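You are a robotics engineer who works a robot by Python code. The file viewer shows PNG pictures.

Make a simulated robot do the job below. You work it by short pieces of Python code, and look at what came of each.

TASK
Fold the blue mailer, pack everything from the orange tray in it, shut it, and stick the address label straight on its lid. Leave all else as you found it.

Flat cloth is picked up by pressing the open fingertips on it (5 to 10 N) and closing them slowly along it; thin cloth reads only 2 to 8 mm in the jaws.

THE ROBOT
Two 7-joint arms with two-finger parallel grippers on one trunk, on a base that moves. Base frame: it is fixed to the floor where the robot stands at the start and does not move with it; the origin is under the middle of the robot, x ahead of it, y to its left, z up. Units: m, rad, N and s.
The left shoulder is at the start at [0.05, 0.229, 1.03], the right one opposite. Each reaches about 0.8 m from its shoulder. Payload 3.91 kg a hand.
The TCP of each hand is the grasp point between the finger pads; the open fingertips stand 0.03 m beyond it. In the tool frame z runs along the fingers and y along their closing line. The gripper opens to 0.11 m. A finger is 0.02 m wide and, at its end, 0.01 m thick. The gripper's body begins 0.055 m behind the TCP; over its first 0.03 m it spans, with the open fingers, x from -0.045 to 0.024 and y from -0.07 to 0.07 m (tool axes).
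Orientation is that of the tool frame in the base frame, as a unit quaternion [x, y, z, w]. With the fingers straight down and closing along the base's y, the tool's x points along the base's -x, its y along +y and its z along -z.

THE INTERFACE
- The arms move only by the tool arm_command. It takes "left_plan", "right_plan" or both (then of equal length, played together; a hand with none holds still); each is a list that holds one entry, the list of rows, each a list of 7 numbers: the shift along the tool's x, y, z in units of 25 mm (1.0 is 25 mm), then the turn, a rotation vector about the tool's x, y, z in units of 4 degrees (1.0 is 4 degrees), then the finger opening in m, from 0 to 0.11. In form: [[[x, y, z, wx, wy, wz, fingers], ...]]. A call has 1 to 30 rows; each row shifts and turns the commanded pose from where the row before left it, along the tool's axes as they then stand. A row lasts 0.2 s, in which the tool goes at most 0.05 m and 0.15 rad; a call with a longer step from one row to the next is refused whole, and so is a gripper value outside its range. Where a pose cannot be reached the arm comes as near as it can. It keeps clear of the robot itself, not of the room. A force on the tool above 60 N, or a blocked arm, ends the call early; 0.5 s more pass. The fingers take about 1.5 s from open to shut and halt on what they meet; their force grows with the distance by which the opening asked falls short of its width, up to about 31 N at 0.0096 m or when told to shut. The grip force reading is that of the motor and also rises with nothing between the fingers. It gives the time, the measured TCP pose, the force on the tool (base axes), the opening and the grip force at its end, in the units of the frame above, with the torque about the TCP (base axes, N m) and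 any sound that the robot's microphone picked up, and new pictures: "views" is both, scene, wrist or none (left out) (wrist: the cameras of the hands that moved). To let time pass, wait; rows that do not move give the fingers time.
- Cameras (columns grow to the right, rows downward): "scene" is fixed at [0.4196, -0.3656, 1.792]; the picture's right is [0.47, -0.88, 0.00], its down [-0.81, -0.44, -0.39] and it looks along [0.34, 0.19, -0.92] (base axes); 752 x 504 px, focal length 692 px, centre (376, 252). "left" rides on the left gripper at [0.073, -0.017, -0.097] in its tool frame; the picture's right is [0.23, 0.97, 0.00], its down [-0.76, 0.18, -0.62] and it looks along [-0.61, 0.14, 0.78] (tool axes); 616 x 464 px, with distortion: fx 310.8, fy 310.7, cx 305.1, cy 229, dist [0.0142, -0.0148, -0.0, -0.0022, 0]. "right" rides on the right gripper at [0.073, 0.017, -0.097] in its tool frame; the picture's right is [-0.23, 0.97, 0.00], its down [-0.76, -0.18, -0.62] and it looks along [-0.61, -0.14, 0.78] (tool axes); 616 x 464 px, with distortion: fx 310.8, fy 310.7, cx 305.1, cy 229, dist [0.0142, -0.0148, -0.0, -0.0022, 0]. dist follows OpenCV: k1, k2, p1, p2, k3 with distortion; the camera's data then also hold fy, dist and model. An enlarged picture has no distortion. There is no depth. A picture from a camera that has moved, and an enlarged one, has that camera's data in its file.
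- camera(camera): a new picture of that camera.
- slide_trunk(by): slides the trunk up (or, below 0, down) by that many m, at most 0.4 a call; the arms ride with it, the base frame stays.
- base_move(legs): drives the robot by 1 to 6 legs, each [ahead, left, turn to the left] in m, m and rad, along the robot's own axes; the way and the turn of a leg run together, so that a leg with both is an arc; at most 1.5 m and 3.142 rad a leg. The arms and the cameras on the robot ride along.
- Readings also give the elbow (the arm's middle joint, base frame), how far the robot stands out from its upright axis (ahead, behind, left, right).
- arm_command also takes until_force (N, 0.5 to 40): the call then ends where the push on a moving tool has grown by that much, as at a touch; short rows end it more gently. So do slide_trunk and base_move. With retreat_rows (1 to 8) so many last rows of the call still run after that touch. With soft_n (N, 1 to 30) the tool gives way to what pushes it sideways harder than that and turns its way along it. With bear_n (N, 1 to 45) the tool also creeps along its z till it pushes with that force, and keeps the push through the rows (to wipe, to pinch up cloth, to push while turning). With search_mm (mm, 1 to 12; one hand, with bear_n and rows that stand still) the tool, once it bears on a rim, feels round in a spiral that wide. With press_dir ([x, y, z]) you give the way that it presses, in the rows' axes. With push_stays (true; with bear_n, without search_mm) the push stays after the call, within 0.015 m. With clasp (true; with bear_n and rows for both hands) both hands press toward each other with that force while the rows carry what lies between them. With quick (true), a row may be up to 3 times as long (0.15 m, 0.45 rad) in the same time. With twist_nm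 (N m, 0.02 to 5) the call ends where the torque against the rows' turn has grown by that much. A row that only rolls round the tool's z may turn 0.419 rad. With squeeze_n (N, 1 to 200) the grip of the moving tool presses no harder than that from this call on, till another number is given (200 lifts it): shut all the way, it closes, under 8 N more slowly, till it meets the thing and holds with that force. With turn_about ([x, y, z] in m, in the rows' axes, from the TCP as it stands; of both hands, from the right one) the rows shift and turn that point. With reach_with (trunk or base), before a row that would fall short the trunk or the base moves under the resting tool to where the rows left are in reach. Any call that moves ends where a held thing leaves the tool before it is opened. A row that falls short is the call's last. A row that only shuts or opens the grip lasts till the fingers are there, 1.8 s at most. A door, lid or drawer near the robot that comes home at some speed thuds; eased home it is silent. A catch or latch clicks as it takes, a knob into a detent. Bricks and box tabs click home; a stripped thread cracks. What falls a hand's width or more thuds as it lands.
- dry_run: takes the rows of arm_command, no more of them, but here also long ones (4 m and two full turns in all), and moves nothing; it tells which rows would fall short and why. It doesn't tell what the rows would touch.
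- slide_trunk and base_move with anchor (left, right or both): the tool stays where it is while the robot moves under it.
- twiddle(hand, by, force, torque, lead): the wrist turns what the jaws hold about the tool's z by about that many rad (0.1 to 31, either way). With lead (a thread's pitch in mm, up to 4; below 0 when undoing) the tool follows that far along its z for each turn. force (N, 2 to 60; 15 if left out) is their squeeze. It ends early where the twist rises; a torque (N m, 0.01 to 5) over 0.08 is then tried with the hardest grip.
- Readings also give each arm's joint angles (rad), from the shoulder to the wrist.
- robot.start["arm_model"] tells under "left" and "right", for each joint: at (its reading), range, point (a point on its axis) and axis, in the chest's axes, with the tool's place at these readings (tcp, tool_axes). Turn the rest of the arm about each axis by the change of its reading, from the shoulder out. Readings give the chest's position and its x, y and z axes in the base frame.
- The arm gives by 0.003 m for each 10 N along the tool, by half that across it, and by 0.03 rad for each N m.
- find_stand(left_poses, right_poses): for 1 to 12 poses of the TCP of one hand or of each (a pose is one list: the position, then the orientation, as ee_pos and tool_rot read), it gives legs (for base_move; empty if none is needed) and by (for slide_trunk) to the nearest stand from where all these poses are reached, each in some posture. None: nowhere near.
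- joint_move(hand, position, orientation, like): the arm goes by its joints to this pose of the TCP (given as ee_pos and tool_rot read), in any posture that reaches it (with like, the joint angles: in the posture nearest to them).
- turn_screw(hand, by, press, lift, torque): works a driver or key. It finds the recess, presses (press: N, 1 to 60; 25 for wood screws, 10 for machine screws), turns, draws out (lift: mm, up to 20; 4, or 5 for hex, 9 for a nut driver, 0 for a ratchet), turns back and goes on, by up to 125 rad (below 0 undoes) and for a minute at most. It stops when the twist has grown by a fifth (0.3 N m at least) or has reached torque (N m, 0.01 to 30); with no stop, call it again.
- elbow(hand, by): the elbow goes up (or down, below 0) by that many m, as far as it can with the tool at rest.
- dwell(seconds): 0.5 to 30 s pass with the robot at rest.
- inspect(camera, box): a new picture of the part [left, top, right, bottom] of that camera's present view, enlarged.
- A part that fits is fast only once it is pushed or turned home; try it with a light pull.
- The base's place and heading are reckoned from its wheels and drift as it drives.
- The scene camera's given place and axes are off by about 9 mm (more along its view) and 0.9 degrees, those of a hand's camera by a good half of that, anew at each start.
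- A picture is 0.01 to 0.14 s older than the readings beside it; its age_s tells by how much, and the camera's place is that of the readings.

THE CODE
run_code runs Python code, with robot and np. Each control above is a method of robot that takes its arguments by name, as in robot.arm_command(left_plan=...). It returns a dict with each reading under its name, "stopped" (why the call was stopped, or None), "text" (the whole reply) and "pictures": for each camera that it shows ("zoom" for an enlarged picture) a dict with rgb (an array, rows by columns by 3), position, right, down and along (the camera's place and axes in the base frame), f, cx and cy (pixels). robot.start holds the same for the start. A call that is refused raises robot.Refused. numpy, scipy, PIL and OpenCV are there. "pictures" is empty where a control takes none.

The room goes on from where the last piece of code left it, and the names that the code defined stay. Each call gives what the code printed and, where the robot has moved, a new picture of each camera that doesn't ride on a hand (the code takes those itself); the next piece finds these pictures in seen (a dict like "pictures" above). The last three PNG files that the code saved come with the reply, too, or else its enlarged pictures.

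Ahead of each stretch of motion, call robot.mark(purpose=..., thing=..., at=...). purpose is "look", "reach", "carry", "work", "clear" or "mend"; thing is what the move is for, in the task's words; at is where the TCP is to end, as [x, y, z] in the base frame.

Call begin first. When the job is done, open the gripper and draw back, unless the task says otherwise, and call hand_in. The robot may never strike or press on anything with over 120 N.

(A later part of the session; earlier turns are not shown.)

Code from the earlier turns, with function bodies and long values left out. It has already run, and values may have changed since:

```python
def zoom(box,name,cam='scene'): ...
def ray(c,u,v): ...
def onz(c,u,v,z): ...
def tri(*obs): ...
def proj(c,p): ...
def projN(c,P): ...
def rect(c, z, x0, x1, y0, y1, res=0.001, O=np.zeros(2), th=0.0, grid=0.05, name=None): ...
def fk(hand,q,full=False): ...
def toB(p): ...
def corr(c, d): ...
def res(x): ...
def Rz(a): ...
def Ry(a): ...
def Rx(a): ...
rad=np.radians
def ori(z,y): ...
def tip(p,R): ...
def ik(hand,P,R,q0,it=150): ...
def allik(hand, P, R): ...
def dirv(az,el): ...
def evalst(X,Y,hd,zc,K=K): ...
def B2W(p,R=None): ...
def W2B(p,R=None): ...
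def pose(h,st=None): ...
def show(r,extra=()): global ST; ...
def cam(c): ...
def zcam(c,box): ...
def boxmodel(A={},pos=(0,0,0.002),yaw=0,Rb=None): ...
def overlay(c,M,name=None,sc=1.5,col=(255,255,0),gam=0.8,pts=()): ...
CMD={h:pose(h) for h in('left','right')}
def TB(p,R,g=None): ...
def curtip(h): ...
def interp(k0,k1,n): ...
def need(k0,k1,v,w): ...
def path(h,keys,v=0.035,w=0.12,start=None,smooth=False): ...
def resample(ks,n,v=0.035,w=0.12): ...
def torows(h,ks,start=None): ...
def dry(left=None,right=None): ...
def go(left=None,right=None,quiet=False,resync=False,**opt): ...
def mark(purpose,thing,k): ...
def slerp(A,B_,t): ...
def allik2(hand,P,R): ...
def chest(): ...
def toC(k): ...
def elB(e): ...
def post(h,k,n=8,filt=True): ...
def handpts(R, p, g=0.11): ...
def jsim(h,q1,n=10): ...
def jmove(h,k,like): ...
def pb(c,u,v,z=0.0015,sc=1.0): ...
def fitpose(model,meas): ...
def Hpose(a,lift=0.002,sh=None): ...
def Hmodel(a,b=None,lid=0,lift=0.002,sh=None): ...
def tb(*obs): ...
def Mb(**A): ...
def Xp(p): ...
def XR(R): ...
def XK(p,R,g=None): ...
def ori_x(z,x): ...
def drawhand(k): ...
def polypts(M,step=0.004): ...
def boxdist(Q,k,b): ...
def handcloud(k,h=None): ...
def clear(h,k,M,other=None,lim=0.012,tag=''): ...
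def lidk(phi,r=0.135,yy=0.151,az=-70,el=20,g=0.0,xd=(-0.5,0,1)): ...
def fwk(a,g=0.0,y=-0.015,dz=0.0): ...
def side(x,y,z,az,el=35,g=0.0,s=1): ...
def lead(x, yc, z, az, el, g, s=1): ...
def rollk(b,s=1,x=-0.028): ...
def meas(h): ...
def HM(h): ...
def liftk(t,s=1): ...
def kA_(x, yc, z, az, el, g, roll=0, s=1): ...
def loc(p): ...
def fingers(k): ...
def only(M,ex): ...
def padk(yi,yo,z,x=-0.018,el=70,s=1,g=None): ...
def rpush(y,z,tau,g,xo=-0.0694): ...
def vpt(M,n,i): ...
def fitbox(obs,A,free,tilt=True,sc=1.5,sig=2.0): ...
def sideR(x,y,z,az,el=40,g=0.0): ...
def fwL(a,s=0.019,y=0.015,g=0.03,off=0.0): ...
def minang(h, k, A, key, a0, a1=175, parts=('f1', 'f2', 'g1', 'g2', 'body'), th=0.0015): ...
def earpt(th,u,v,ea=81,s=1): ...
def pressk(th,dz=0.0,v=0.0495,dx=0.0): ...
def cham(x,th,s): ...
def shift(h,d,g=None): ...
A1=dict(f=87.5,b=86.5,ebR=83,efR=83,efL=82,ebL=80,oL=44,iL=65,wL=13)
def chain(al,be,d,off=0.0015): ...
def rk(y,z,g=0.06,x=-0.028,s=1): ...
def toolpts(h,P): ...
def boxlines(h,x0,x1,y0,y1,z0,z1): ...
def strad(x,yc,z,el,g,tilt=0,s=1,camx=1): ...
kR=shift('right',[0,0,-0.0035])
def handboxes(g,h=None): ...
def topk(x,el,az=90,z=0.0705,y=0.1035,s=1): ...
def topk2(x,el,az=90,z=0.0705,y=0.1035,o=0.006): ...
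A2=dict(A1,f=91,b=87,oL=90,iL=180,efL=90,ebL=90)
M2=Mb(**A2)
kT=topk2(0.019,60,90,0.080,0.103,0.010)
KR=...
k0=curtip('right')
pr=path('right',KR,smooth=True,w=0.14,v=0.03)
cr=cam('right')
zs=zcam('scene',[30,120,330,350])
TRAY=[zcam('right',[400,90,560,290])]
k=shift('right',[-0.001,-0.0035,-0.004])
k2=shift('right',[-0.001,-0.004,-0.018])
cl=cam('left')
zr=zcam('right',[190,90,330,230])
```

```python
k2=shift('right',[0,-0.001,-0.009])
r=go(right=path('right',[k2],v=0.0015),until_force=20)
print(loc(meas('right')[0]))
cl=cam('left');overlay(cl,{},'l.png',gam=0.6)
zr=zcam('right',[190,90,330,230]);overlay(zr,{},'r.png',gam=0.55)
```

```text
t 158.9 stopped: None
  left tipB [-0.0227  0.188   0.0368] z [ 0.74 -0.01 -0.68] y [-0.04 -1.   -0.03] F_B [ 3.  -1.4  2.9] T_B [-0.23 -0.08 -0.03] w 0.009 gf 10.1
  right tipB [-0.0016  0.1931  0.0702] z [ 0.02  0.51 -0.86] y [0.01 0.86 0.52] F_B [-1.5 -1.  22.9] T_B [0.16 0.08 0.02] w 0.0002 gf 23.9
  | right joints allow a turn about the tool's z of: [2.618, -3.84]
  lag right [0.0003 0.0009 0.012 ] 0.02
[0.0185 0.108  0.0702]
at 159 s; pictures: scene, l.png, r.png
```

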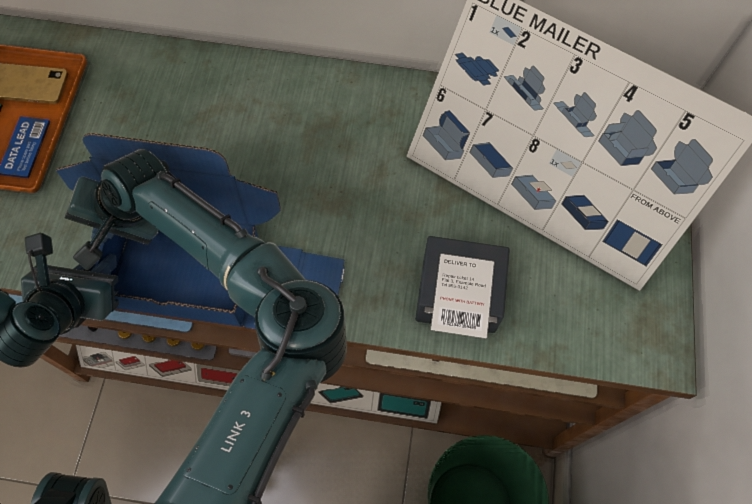

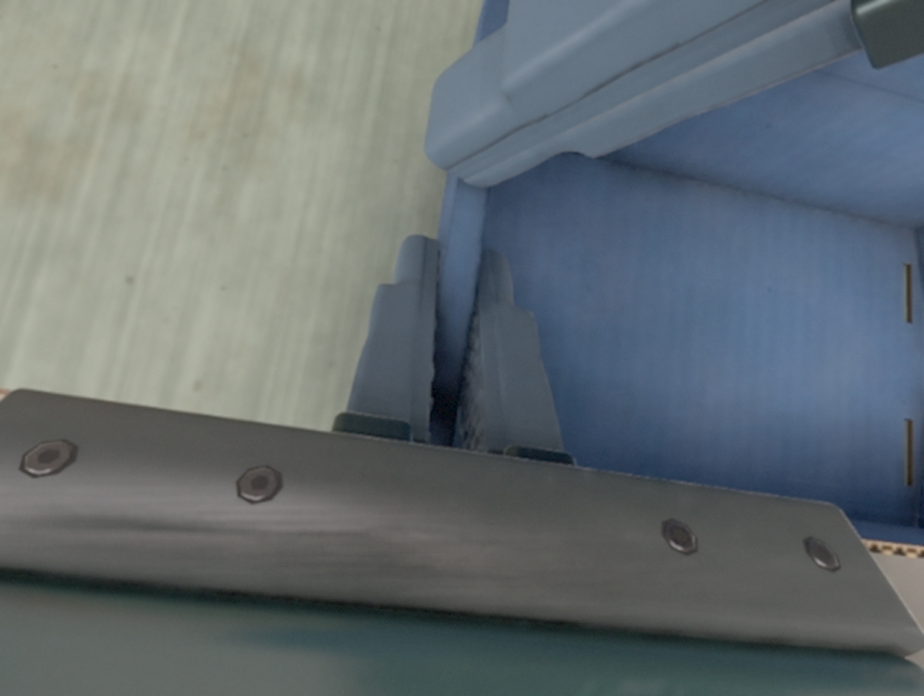

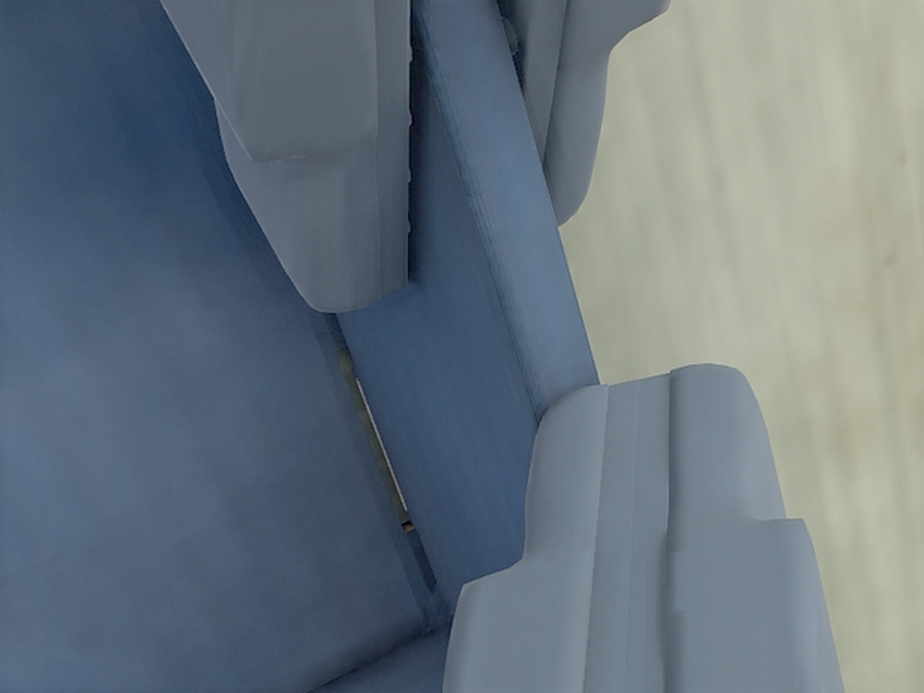

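```python
zr=zcam('right',[220,150,280,222]);overlay(zr,{},'r.png',gam=0.5)
print(r['text'][-900:])
zs=zcam('scene',[320,245,360,325]);overlay(zs,{},'s.png',gam=0.7)
```

```text
tool_rot: [0.905, 0.143, 0.394, -0.077]
left_force: [3.3, -0.2, 2.9]
left_torque: [-0.19, -0.16, -0.03]
left_gripper_width: 0.009
left_grasp_force: 10.1
left_joint angles: [1.555, 0.206, -2.279, 1.925, -2.674, 1.344, 2.222]
left_elbow: [0.4088, 0.3374, 1.1743]
right_ee_pos: [0.6119, 0.158, 0.8971]
right_tool_rot: [-0.167, 0.949, 0.264, -0.042]
right_force: [-1.0, -1.5, 22.9]
right_torque: [0.12, 0.13, 0.02]
right_gripper_width: 0.0002
right_grasp_force: 23.9
right_joint angles: [1.33, 0.286, -1.637, 1.323, 1.723, -0.946, 0.857]
right_elbow: [0.5622, -0.2183, 1.1157]
right joints allow a turn about the tool's z of: [2.618, -3.84]
trunk travel left (down, up): [-0.41, 0.093]
robot x, y, heading: [0.1517, -0.0281, 0.285]
stands out: [0.552, 0.295, 0.341, 0.36]
chest position: [0.1469, -0.0274, 1.1912]
chest axes: [[0.9599, 0.2805, 0.0021], [-0.2805, 0.9599, 0.0003], [-0.0019, -0.0008, 1.0]]
at 159 s; pictures: r.png, s.png
```

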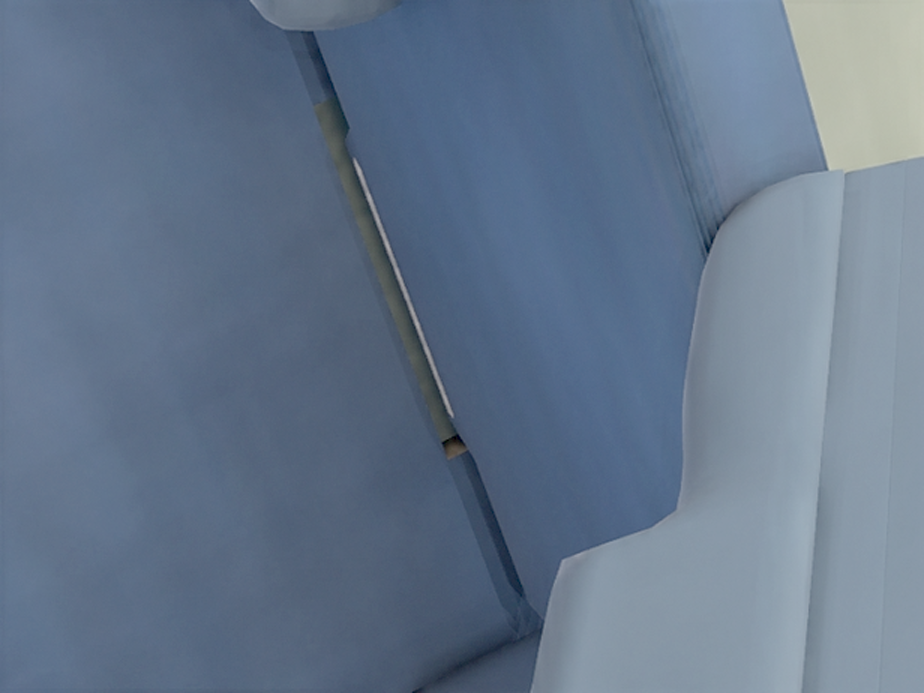

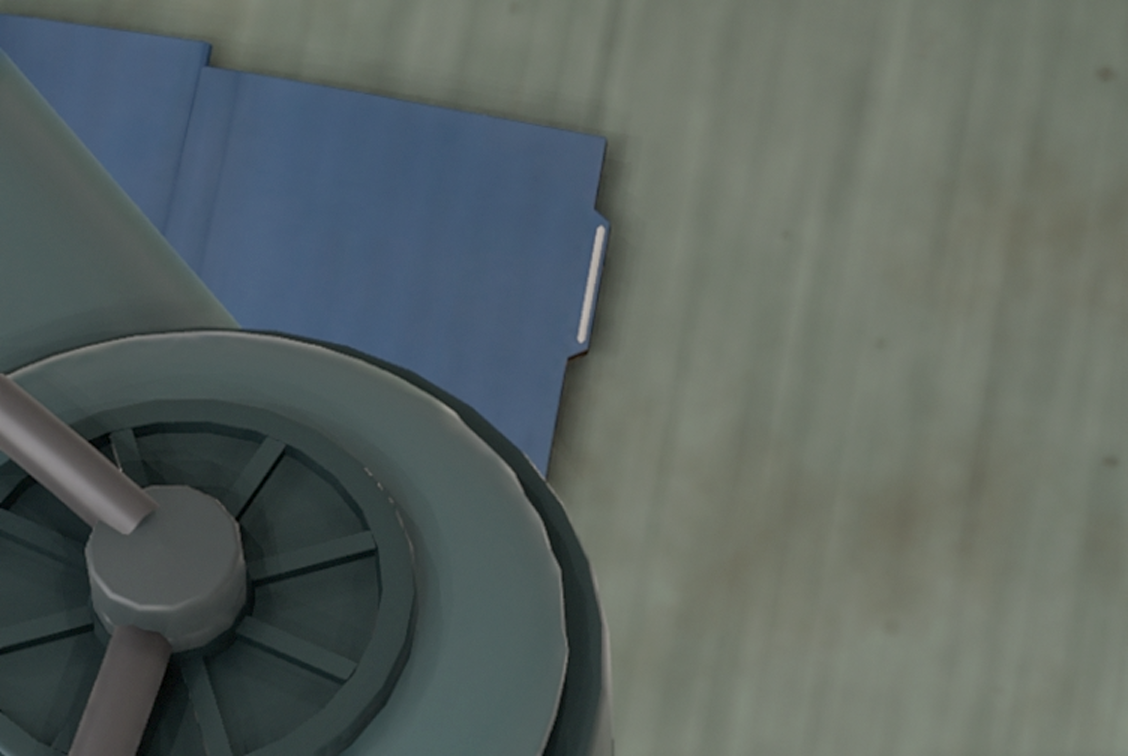

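```python
BPo=dict(pos=(-0.0225,0.0827,0.0015),yaw=-1.4)
BP=dict(BPo);kc=curtip('left');pc=loc(kc[0]);Rc=Rz(rad(-BP['yaw']))@kc[1];print(pc,loc(meas('left')[0]))
BP=dict(pos=(-0.042,0.085,0.0015),yaw=-4)
kLn=XK(pc+[0,0,0.0013],Rc,0.0)
def rr(x,y,z,el,g=0.05):
    R=ori_x(dirv(0,el),[-1,0,-1]);return XK([x,-(y+0.010+g/2),z],R,g)
def rpad(yi,yo,z,x=-0.018,el=70,g=None):
    R=ori_x(dirv(0,el),[-1,0,-1]);return XK([x,-(yi+yo)/2,z],R,yo-yi if g is None else g)
LK=[rr(-0.049,0.215,-0.020,22),rr(-0.047,0.211,0.011,23),rr(-0.042,0.2005,0.035,26),rr(-0.037,0.178,0.064,32),rr(-0.033,0.147,0.09,42),rr(-0.03,0.115,0.108,52),rr(-0.028,0.087,0.115,62,0.055),rr(-0.028,0.070,0.098,68,0.06),rr(-0.027,0.065,0.078,70,0.06)]
RPK=[rpad(0.077,0.137,0.067,-0.026),rpad(0.077,0.125,0.057,-0.023),rpad(0.077,0.113,0.048,-0.02),rpad(0.081,0.111,0.038),rpad(0.090,0.1105,0.029)]
k0=curtip('right');Ra=LK[0][1]
KR=[(k0[0]+[0,-0.006,0.035],k0[1],0.0),(np.array([-0.02,0.08,0.115]),slerp(k0[1],Ra,0.05),0.01),(np.array([-0.08,-0.06,0.12]),slerp(k0[1],Ra,0.5),0.035),rr(-0.10,0.215,0.02,26),rr(-0.085,0.215,-0.022,22),LK[0]]
pr=path('right',KR,smooth=True,w=0.14,v=0.04)
M2=Mb(**dict(A2,b=87));print(len(pr))
BPn=dict(BP);BP=dict(BPo);Mo=Mb(**A2);BP=dict(BPn)
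for i,k in enumerate(pr): clear('right',k,Mo if i<7 else M2,meas('left') if i<7 else kLn,0.016,'%d %s'%(i,loc(k[0]).round(3)))
for k in LK+RPK: clear('right',k,only(M2,['oR','iR','efR','ebR']),kLn,0.016,'%s'%loc(k[0]).round(3))
dry(right=pr+path('right',LK[1:]+RPK,start=LK[0],v=0.03))
```

```text
[-0.0058  0.1076  0.035 ] [-0.0028  0.1052  0.0368]
14
0 [0.032 0.093 0.09 ] bench 86 | body-HAND 16, bump-lid 14, bump-t 16
1 [0.028 0.057 0.103] bench 97 | 
2 [0.023 0.019 0.109] bench 103 | 
3 [ 0.015 -0.018  0.114] bench 106 | 
4 [ 0.004 -0.055  0.117] bench 107 | 
5 [-0.007 -0.088  0.118] bench 107 | 
6 [-0.02  -0.119  0.114] bench 103 | 
7 [-0.034 -0.148  0.105] bench 93 | 
8 [-0.048 -0.175  0.09 ] bench 80 | 
9 [-0.064 -0.199  0.069] bench 67 | 
10 [-0.08  -0.222  0.046] bench 61 | 
11 [-0.092 -0.243  0.019] bench 58 | 
12 [-0.085 -0.25  -0.014] bench 44 | 
13 [-0.049 -0.25  -0.02 ] bench 8 | f1-iR 5, g1-iR 5
[-0.049 -0.25  -0.02 ] bench 8 | 
[-0.047 -0.246  0.011] bench 14 | 
[-0.042 -0.236  0.035] bench 28 | 
[-0.037 -0.213  0.064] bench 57 | 
[-0.033 -0.182  0.09 ] bench 84 | 
[-0.03  -0.15   0.108] bench 103 | 
[-0.028 -0.124  0.115] bench 111 | 
[-0.028 -0.11   0.098] bench 95 | 
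[-0.027 -0.105  0.078] bench 76 | 
[-0.026 -0.107  0.067] bench 65 | 
[-0.023 -0.101  0.057] bench 55 | 
[-0.02  -0.095  0.048] bench 46 | 
[-0.018 -0.096  0.038] bench 36 | 
[-0.018 -0.1    0.029] bench 27 | 
dry: every row is in reach
at 159 s; pictures: scene
```

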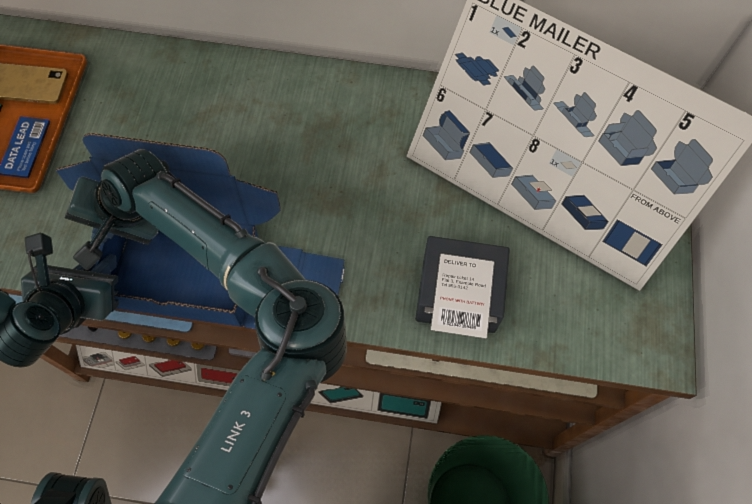

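```python
kup=(k0[0]+[0,0,0.018],k0[1],0.0)
KR[-2]=rr(-0.093,0.215,-0.018,22);KR[-1]=rr(-0.078,0.215,-0.021,22)
pr=[kup]+path('right',KR,smooth=True,w=0.14,v=0.04,start=kup)
pl=[kc]*5+interp(kc,kLn,5)
mark('reach','blue mailer right side wall',KR[-1])
r=go(left=pl,right=pr,squeeze_n=200)
print(loc(meas('left')[0]),loc(meas('right')[0]))
cr=cam('right');overlay(cr,M2,'r.png',gam=0.7)
zs=zcam('scene',[60,130,400,380]);overlay(zs,M2,'s.png',sc=1.5)
```

```text
t 162.8 stopped: None
  left tipB [-0.0399  0.1916  0.0351] z [ 0.73 -0.04 -0.68] y [-0.08 -1.   -0.02] F_B [0.7 0.7 3.9] T_B [-0.32  0.04  0.13] w 0.0085 gf 30.9
  right tipB [-0.1348 -0.1594 -0.0204] z [ 0.93 -0.06 -0.37] y [0.07 1.   0.  ] F_B [-0.1 -0.7  0. ] T_B [-0.02 -0.02  0.  ] w 0.0503 gf 0.0
  | left joints allow a turn about the tool's z of: [5.411, -1.047]
  | right joints allow a turn about the tool's z of: [0.698, -5.411]
  lag right [ 0.0024 -0.0005  0.0006] 0.003
[-0.0054  0.1065  0.0351] [-0.0755 -0.2502 -0.0204]
at 163 s; pictures: scene, r.png, s.png
```

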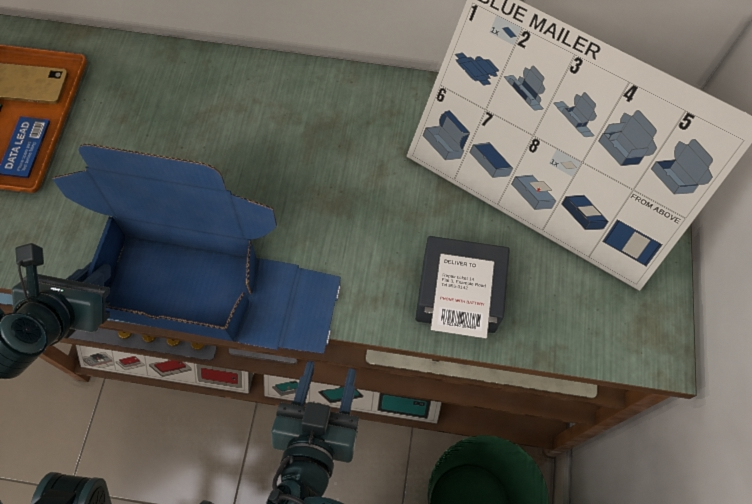

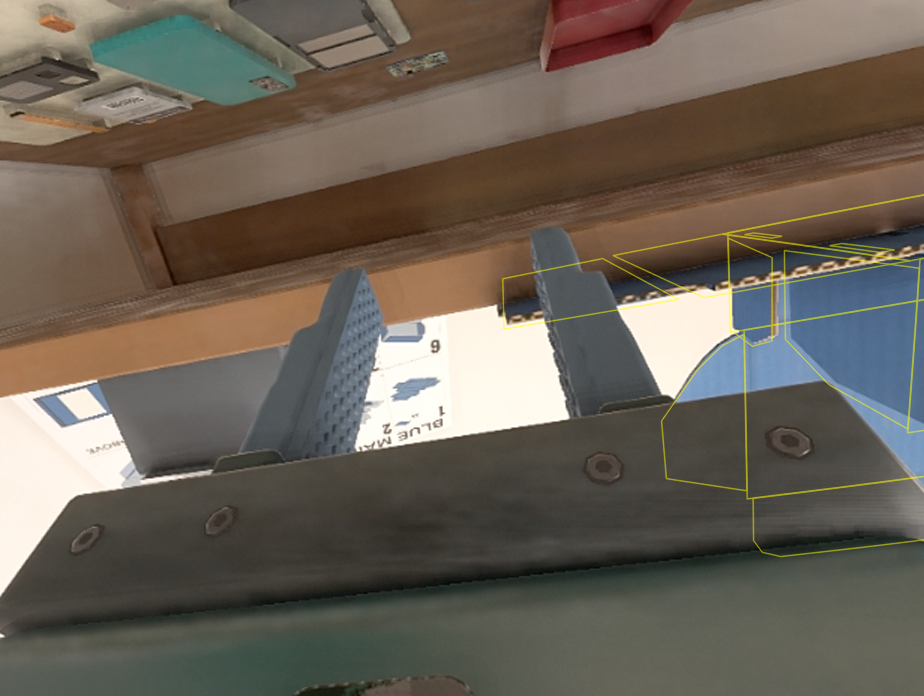

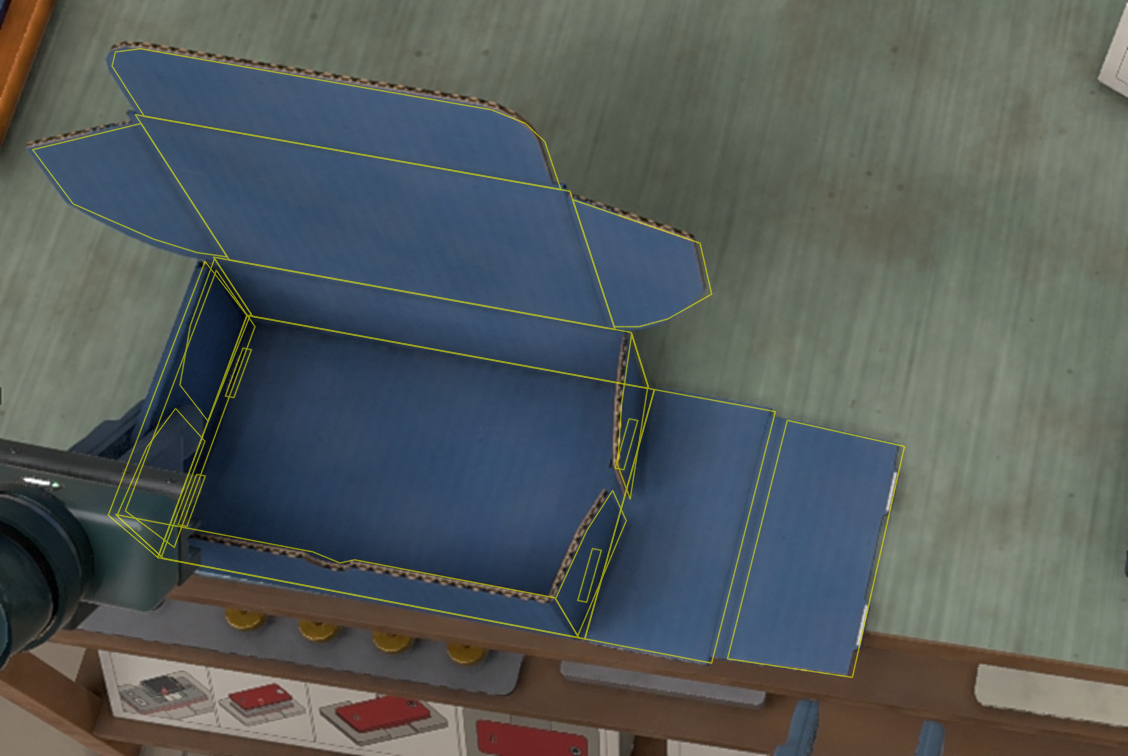

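```python
BP=dict(pos=(-0.0435,0.0865,0.0015),yaw=-3.4)
LK=[rr(-0.052,0.215,-0.021,22),rr(-0.050,0.211,0.011,23),rr(-0.044,0.2005,0.035,26),rr(-0.038,0.178,0.064,32),rr(-0.034,0.147,0.09,42),rr(-0.031,0.115,0.108,52),rr(-0.029,0.087,0.115,62,0.055),rr(-0.029,0.070,0.098,68,0.06),rr(-0.028,0.065,0.078,70,0.06)]
RPK=[rpad(0.077,0.137,0.067,-0.027),rpad(0.077,0.125,0.057,-0.024),rpad(0.077,0.113,0.048,-0.021),rpad(0.081,0.111,0.038,-0.019),rpad(0.090,0.1105,0.029,-0.019)]
mark('work','blue mailer right side wall',RPK[-1])
p=path('right',LK[:1],v=0.015)+path('right',LK[1:]+RPK[:1],v=0.014,w=0.1,smooth=True,start=LK[0]);print(len(p))
r=go(right=p)
M3=Mb(**dict(A2,oR=90,iR=105,efR=90,ebR=90))
cr=cam('right');overlay(cr,M3,'r.png',gam=0.7)
cl=cam('left');overlay(cl,M3,'l.png',gam=0.7)
zs=zcam('scene',[60,130,400,380]);overlay(zs,M3,'s.png',sc=1.5)
```

```text
21
t 167.5 stopped: None
  left tipB [-0.0393  0.193   0.0357] z [ 0.73 -0.04 -0.68] y [-0.08 -1.   -0.02] F_B [2.8 0.9 2.2] T_B [-0.36  0.04  0.32] w 0.0084 gf 30.7
  right tipB [-0.075  -0.0176  0.0675] z [ 0.34 -0.02 -0.94] y [0.05 1.   0.  ] F_B [-0.7  0.3  2.2] T_B [0.11 0.03 0.02] w 0.0598 gf 0.3
  | right joints allow a turn about the tool's z of: [2.793, -4.712]
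  lag right [0.0017 0.001  0.0005] 0.011
at 167 s; pictures: scene, r.png, l.png, s.png
```

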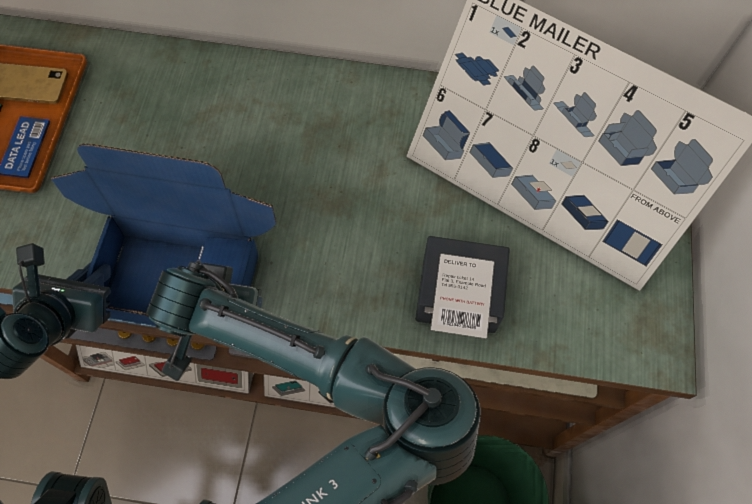

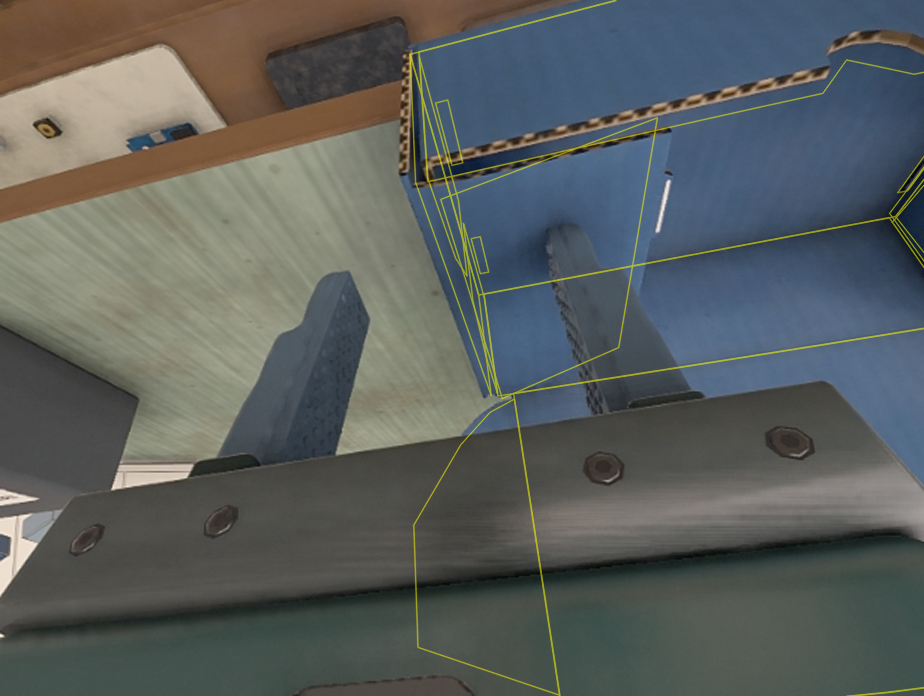

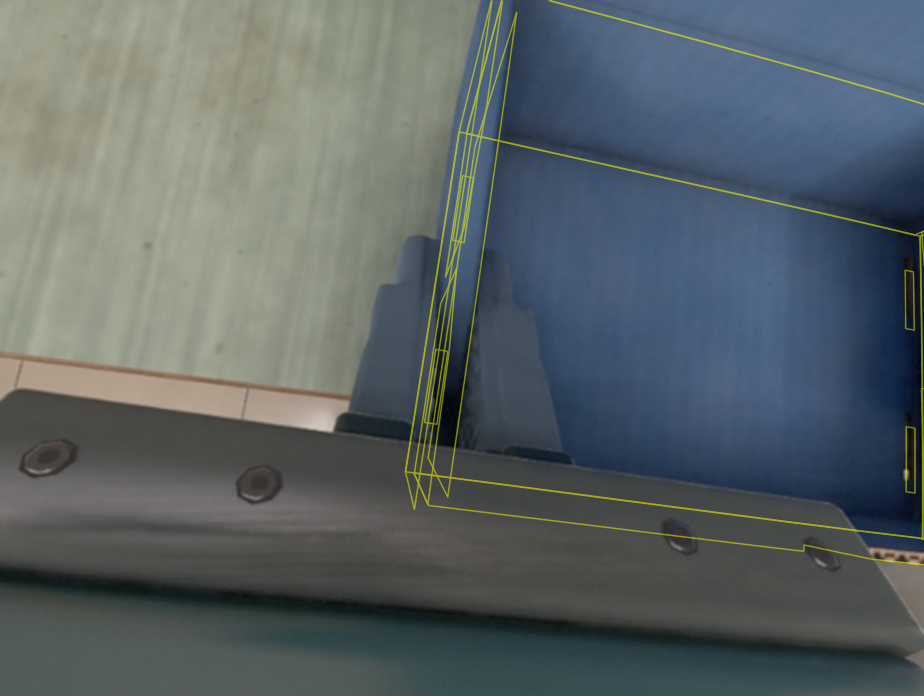

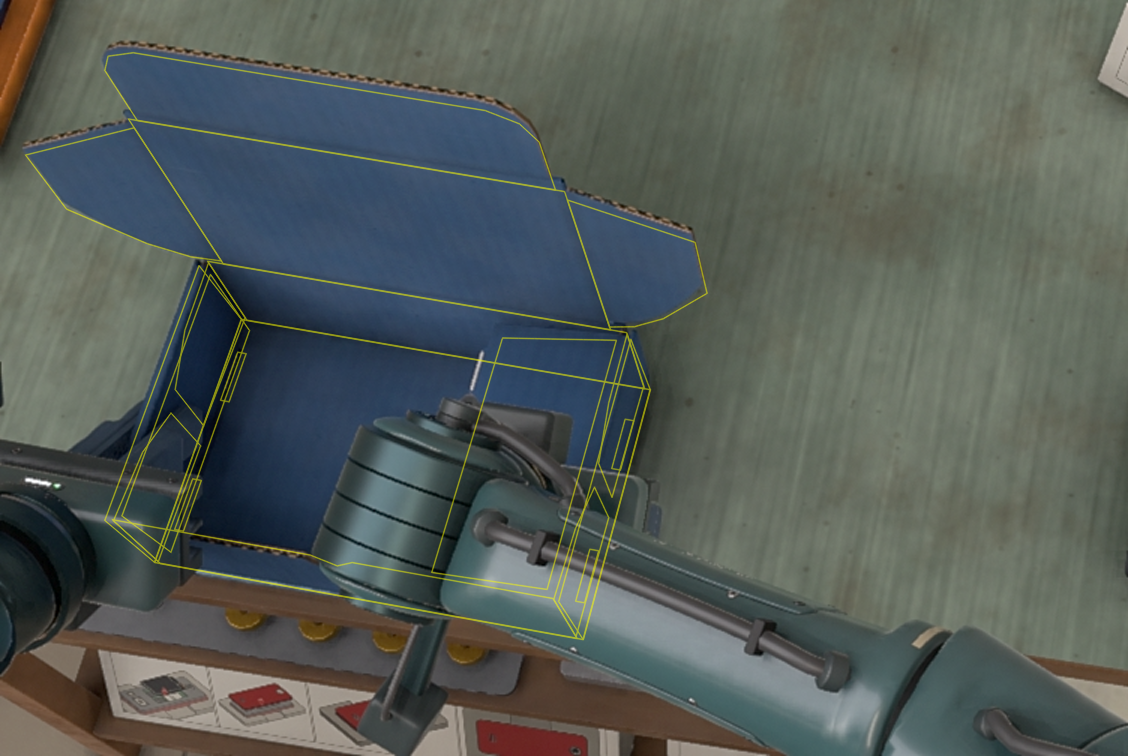

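```python
RPK=[rpad(0.075,0.126,0.057,-0.024),rpad(0.076,0.114,0.048,-0.021),rpad(0.081,0.1125,0.038,-0.019),rpad(0.090,0.112,0.029,-0.019)]
r=go(right=path('right',RPK,v=0.005),until_force=20)
cr=cam('right');overlay(cr,Mb(**dict(A2,f=87,oR=90,iR=165,efR=90,ebR=90)),'r.png',gam=0.7)
print(loc(meas('right')[0]))
```

```text
t 170.0 stopped: None
  left tipB [-0.0392  0.1925  0.0366] z [ 0.73 -0.04 -0.68] y [-0.08 -1.   -0.02] F_B [ 1.2 -1.2  1.1] T_B [-0.35 -0.06  0.34] w 0.0084 gf 31.5
  right tipB [-0.0669 -0.0114  0.0297] z [ 0.34 -0.01 -0.94] y [0.05 1.   0.01] F_B [-0.6  3.4  4.6] T_B [0.2  0.01 0.02] w 0.0226 gf 1.7
  | right joints allow a turn about the tool's z of: [2.793, -4.887]
  lag right [0.0015 0.0014 0.0007] 0.015
[-0.0175 -0.0991  0.0297]
at 170 s; pictures: scene, r.png
```

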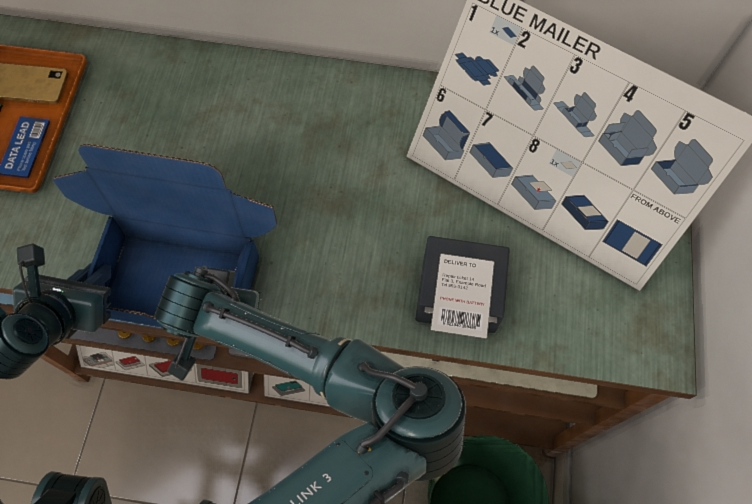

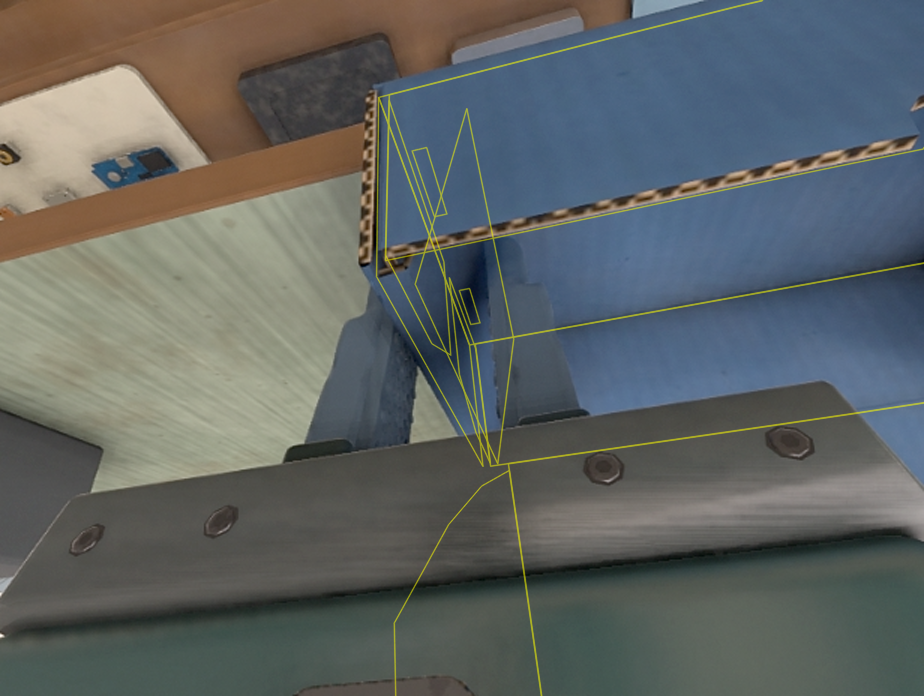

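```python
kq=rpad(0.102,0.112,0.029,-0.019,g=0.0)
ks=[rpad(0.095,0.1125,0.029,-0.019),rpad(0.099,0.1125,0.029,-0.019),rpad(0.102,0.112,0.029,-0.019,g=0.006)]+[kq]*8
r=go(right=ks)
print(loc(meas('right')[0]))
cr=cam('right');overlay(cr,{},'r.png',gam=0.7)
zl=zcam('left',[520,140,616,370]);overlay(zl,{},'l.png',gam=0.5)
```

```text
t 172.3 stopped: None
  left tipB [-0.042   0.1915  0.0353] z [ 0.73 -0.04 -0.68] y [-0.08 -1.   -0.02] F_B [ 1.5 -4.2  0.3] T_B [-0.33 -0.05  0.35] w 0.0084 gf 31.3
  right tipB [-0.0683 -0.0134  0.0306] z [ 0.34  0.01 -0.94] y [0.06 1.   0.03] F_B [-1.8  7.2  6.7] T_B [ 0.76  0.04 -0.17] w 0.0171 gf 22.9
  | right joints allow a turn about the tool's z of: [2.793, -4.712]
  lag right [0.0006 0.005  0.0017] 0.028
[-0.0188 -0.1012  0.0306]
at 172 s; pictures: scene, r.png, l.png
```

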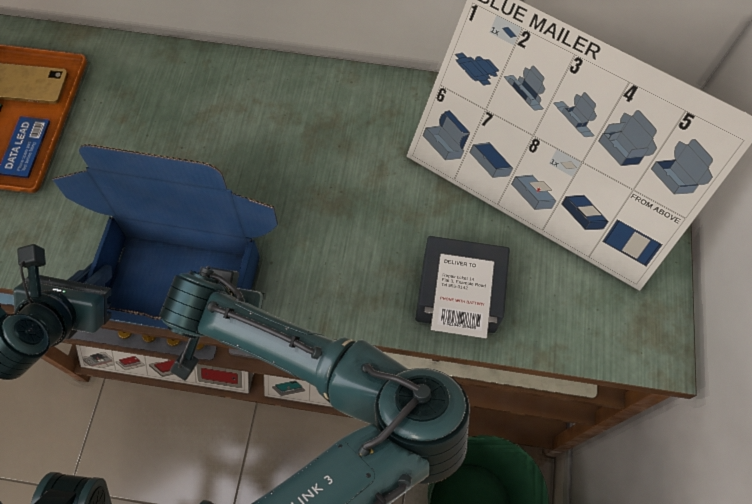

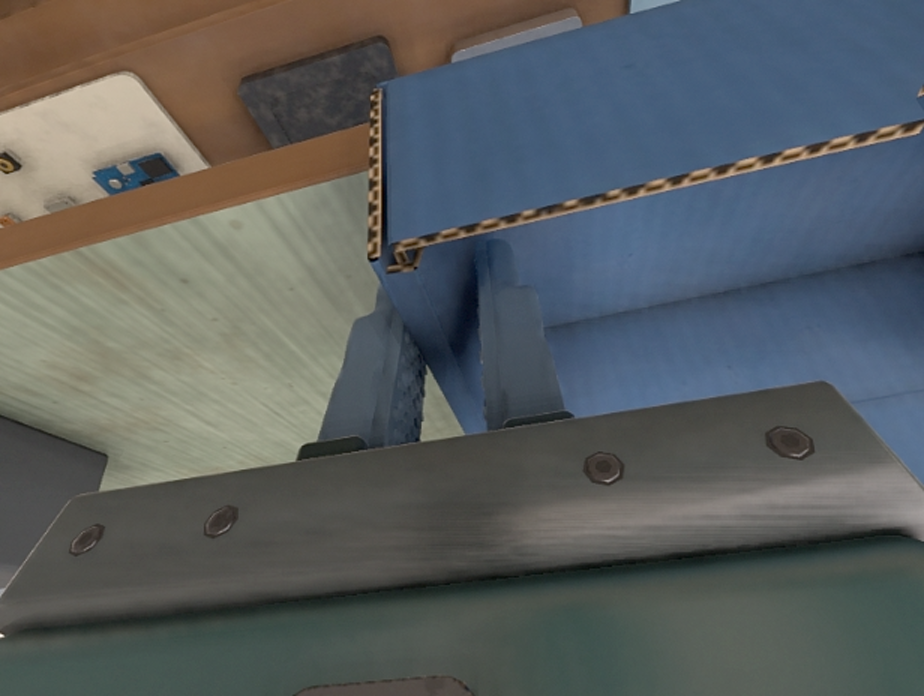

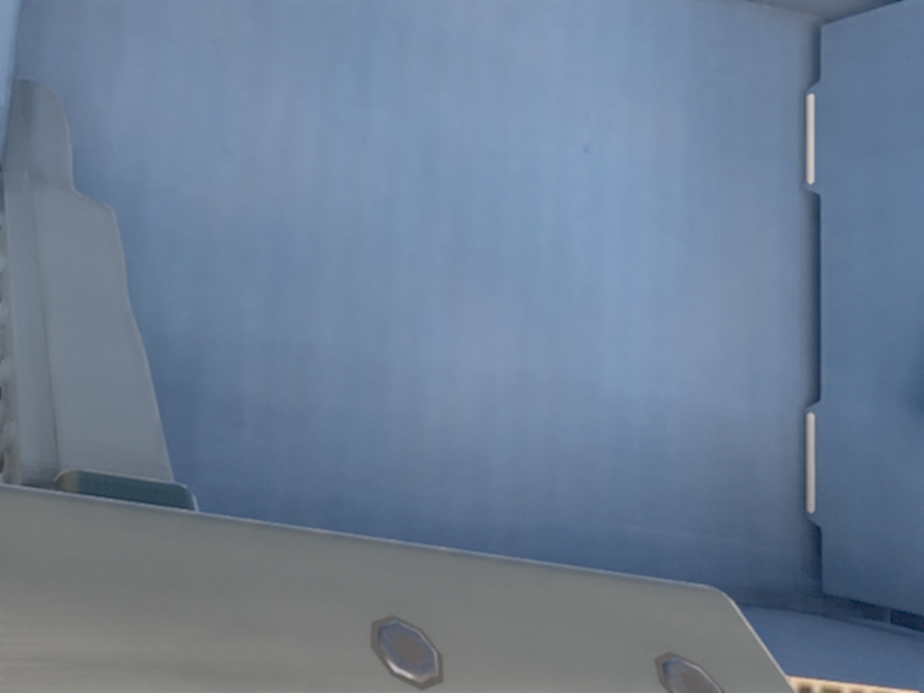

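```python
k=shift('right',[0,0.0005,0.004])
r=go(right=path('right',[k],v=0.0015)+[k]*7)
print(loc(meas('right')[0]))
cr=cam('right');overlay(cr,{},'r.png',gam=0.7)
zl=zcam('left',[520,140,616,370]);overlay(zl,{},'l.png',gam=0.5)
```

```text
t 174.4 stopped: None
  left tipB [-0.0416  0.1918  0.0354] z [ 0.73 -0.04 -0.68] y [-0.07 -1.   -0.02] F_B [ 1.  -3.5  1.6] T_B [-0.31 -0.04  0.34] w 0.0084 gf 30.6
  right tipB [-0.0681 -0.0169  0.0326] z [ 0.34 -0.02 -0.94] y [ 0.06  1.   -0.  ] F_B [-0.6  2.6  3.9] T_B [ 0.07  0.11 -0.09] w 0.0087 gf 30.2
  | right joints allow a turn about the tool's z of: [2.793, -4.712]
[-0.0184 -0.1047  0.0326]
at 174 s; pictures: scene, r.png, l.png
```

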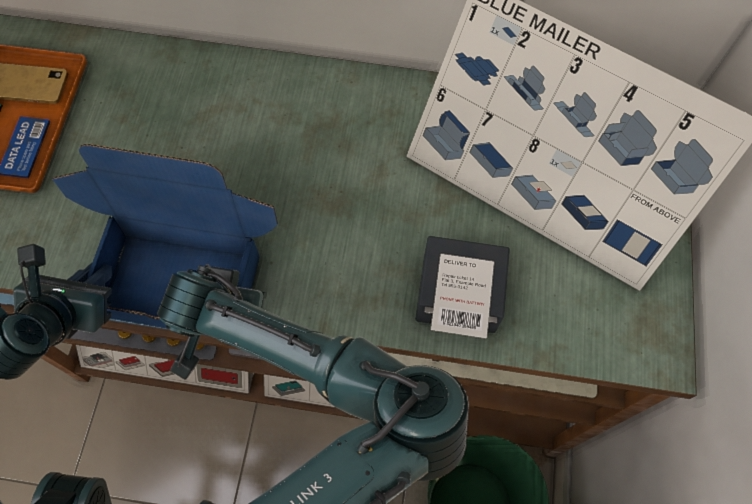

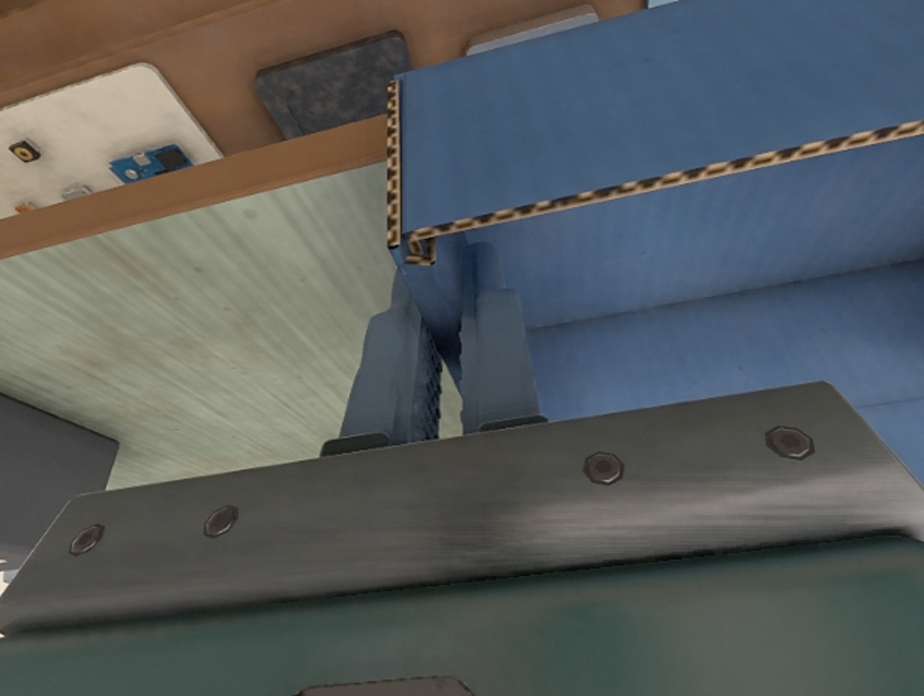

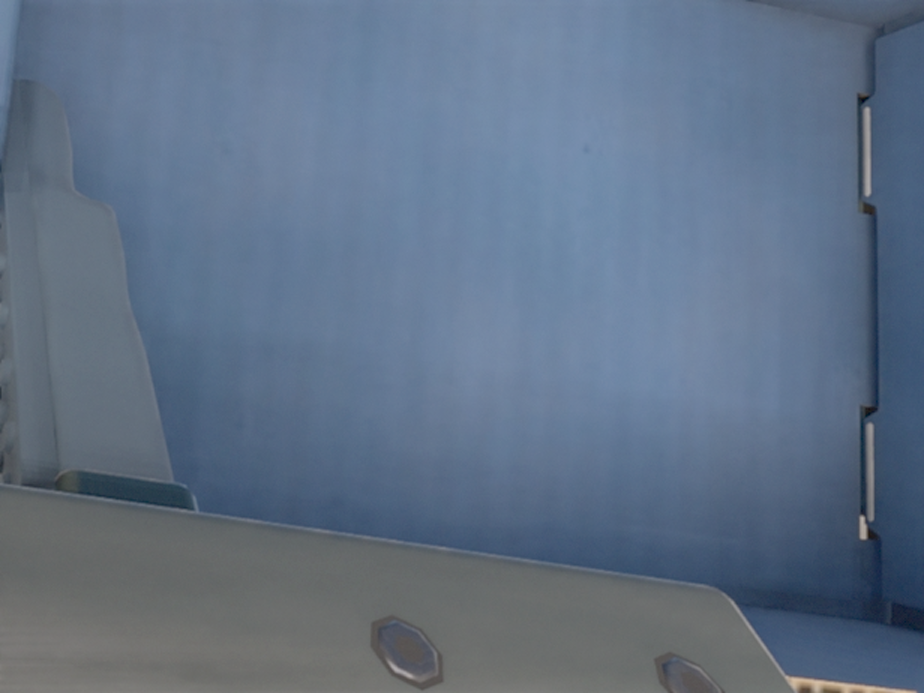

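```python
print([k for k in r.keys()]);print([l for l in r['text'].split('\n') if not l.startswith(('left_','right_'))])
zl=zcam('left',[570,160,616,230]);overlay(zl,{},'l.png',gam=0.5)
zr=zcam('right',[235,130,325,200]);overlay(zr,{},'r.png',gam=0.6)
zs=zcam('scene',[85,225,145,300]);overlay(zs,{},'s.png',gam=0.5)
```

```text
['stopped', 'text', 'time_s', 'left_ee_pos', 'left_tool_rot', 'left_force', 'left_mean force', 'left_torque', 'left_gripper_width', 'left_grasp_force', 'left_joint angles', 'left_elbow', 'right_ee_pos', 'right_tool_rot', 'right_force', 'right_mean force', 'right_torque', 'right_gripper_width', 'right_grasp_force', 'right_joint angles', 'right_elbow', "right joints allow a turn about the tool's z of", 'trunk travel left (down, up)', 'robot x, y, heading', 'stands out', 'chest position', 'chest axes', 'pictures']
['time_s: 174.4', "right joints allow a turn about the tool's z of: [2.793, -4.712]", 'trunk travel left (down, up): [-0.41, 0.093]', 'robot x, y, heading: [0.1517, -0.0281, 0.285]', 'stands out: [0.465, 0.295, 0.344, 0.491]', 'chest position: [0.1474, -0.0261, 1.1914]', 'chest axes: [[0.9598, 0.2805, 0.0002], [-0.2805, 0.9598, -0.0001], [-0.0002, 0.0001, 1.0]]']
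at 174 s; pictures: l.png, r.png, s.png
```

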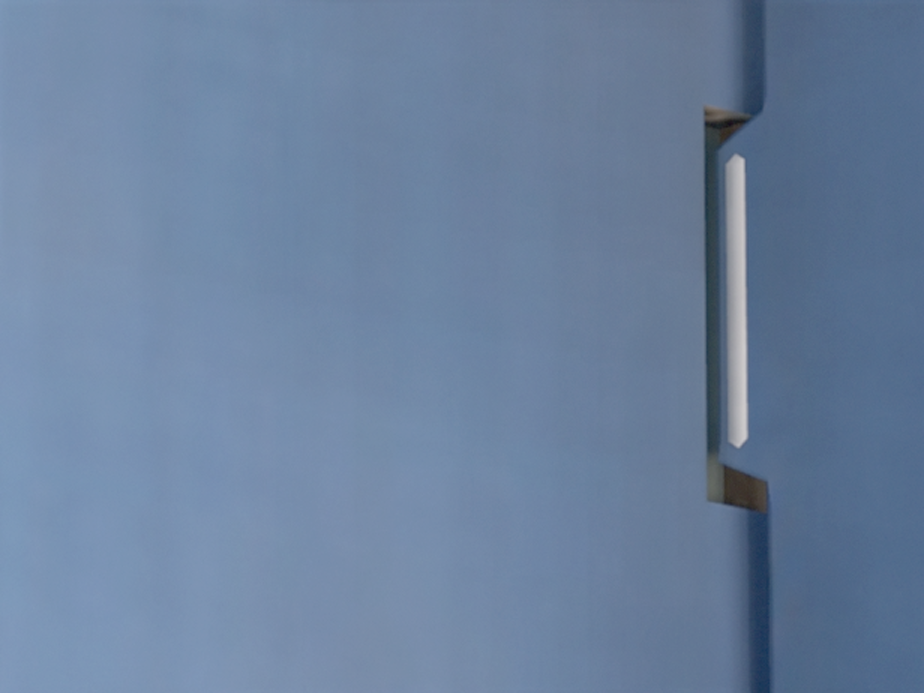

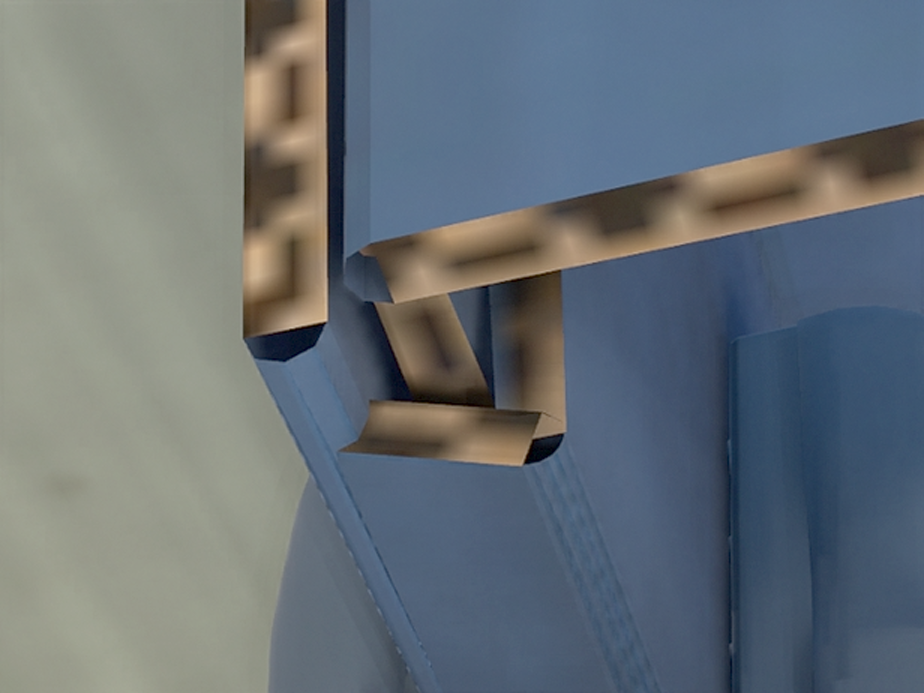

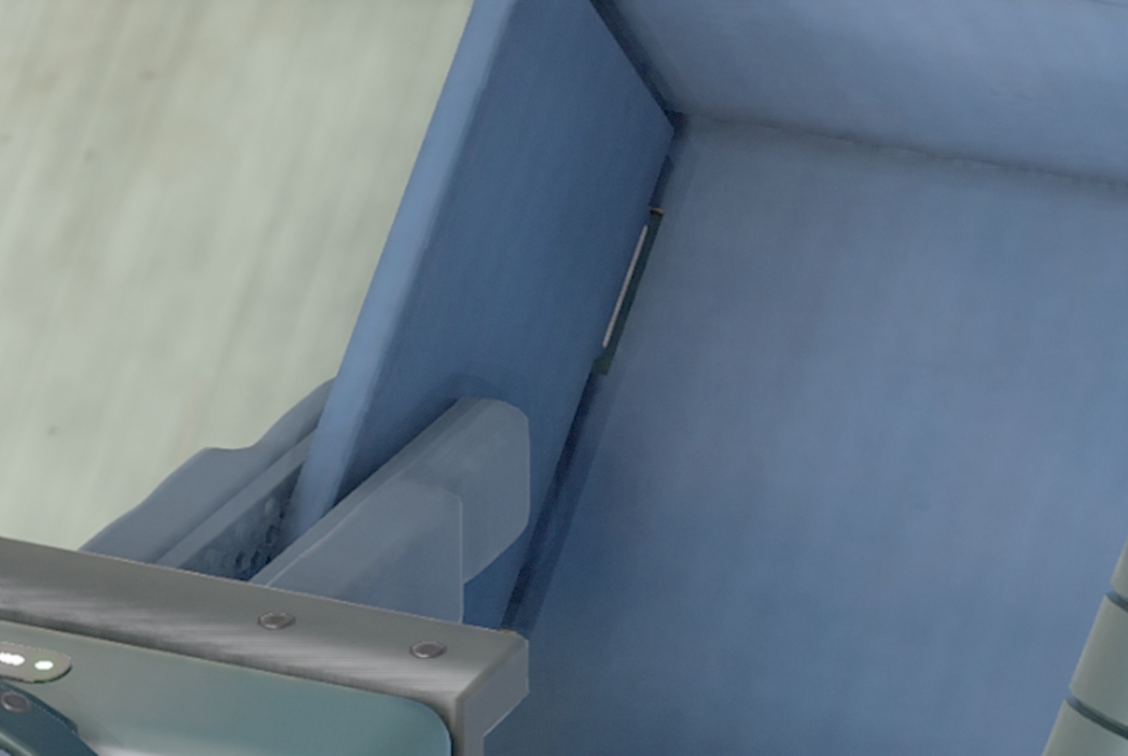

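```python
k=curtip('right')
r=go(right=[k]*5,squeeze_n=4)
zl=zcam('left',[570,160,616,230]);overlay(zl,{},'l.png',gam=0.5)
zr=zcam('right',[235,130,325,200]);overlay(zr,{},'r.png',gam=0.6)
```

```text
t 175.5 stopped: None
  left tipB [-0.0415  0.1918  0.0355] z [ 0.73 -0.04 -0.68] y [-0.07 -1.   -0.02] F_B [ 1.4 -2.8  1.1] T_B [-0.36 -0.09  0.33] w 0.0084 gf 31.3
  right tipB [-0.0679 -0.0169  0.0325] z [ 0.34 -0.02 -0.94] y [ 0.06  1.   -0.  ] F_B [-2.6  2.9  0.9] T_B [-0.   -0.03 -0.05] w 0.0092 gf 5.1
  | right joints allow a turn about the tool's z of: [2.793, -4.712]
  lag right [ 0.0009  0.0019 -0.0004] 0.003
at 176 s; pictures: scene, l.png, r.png
```

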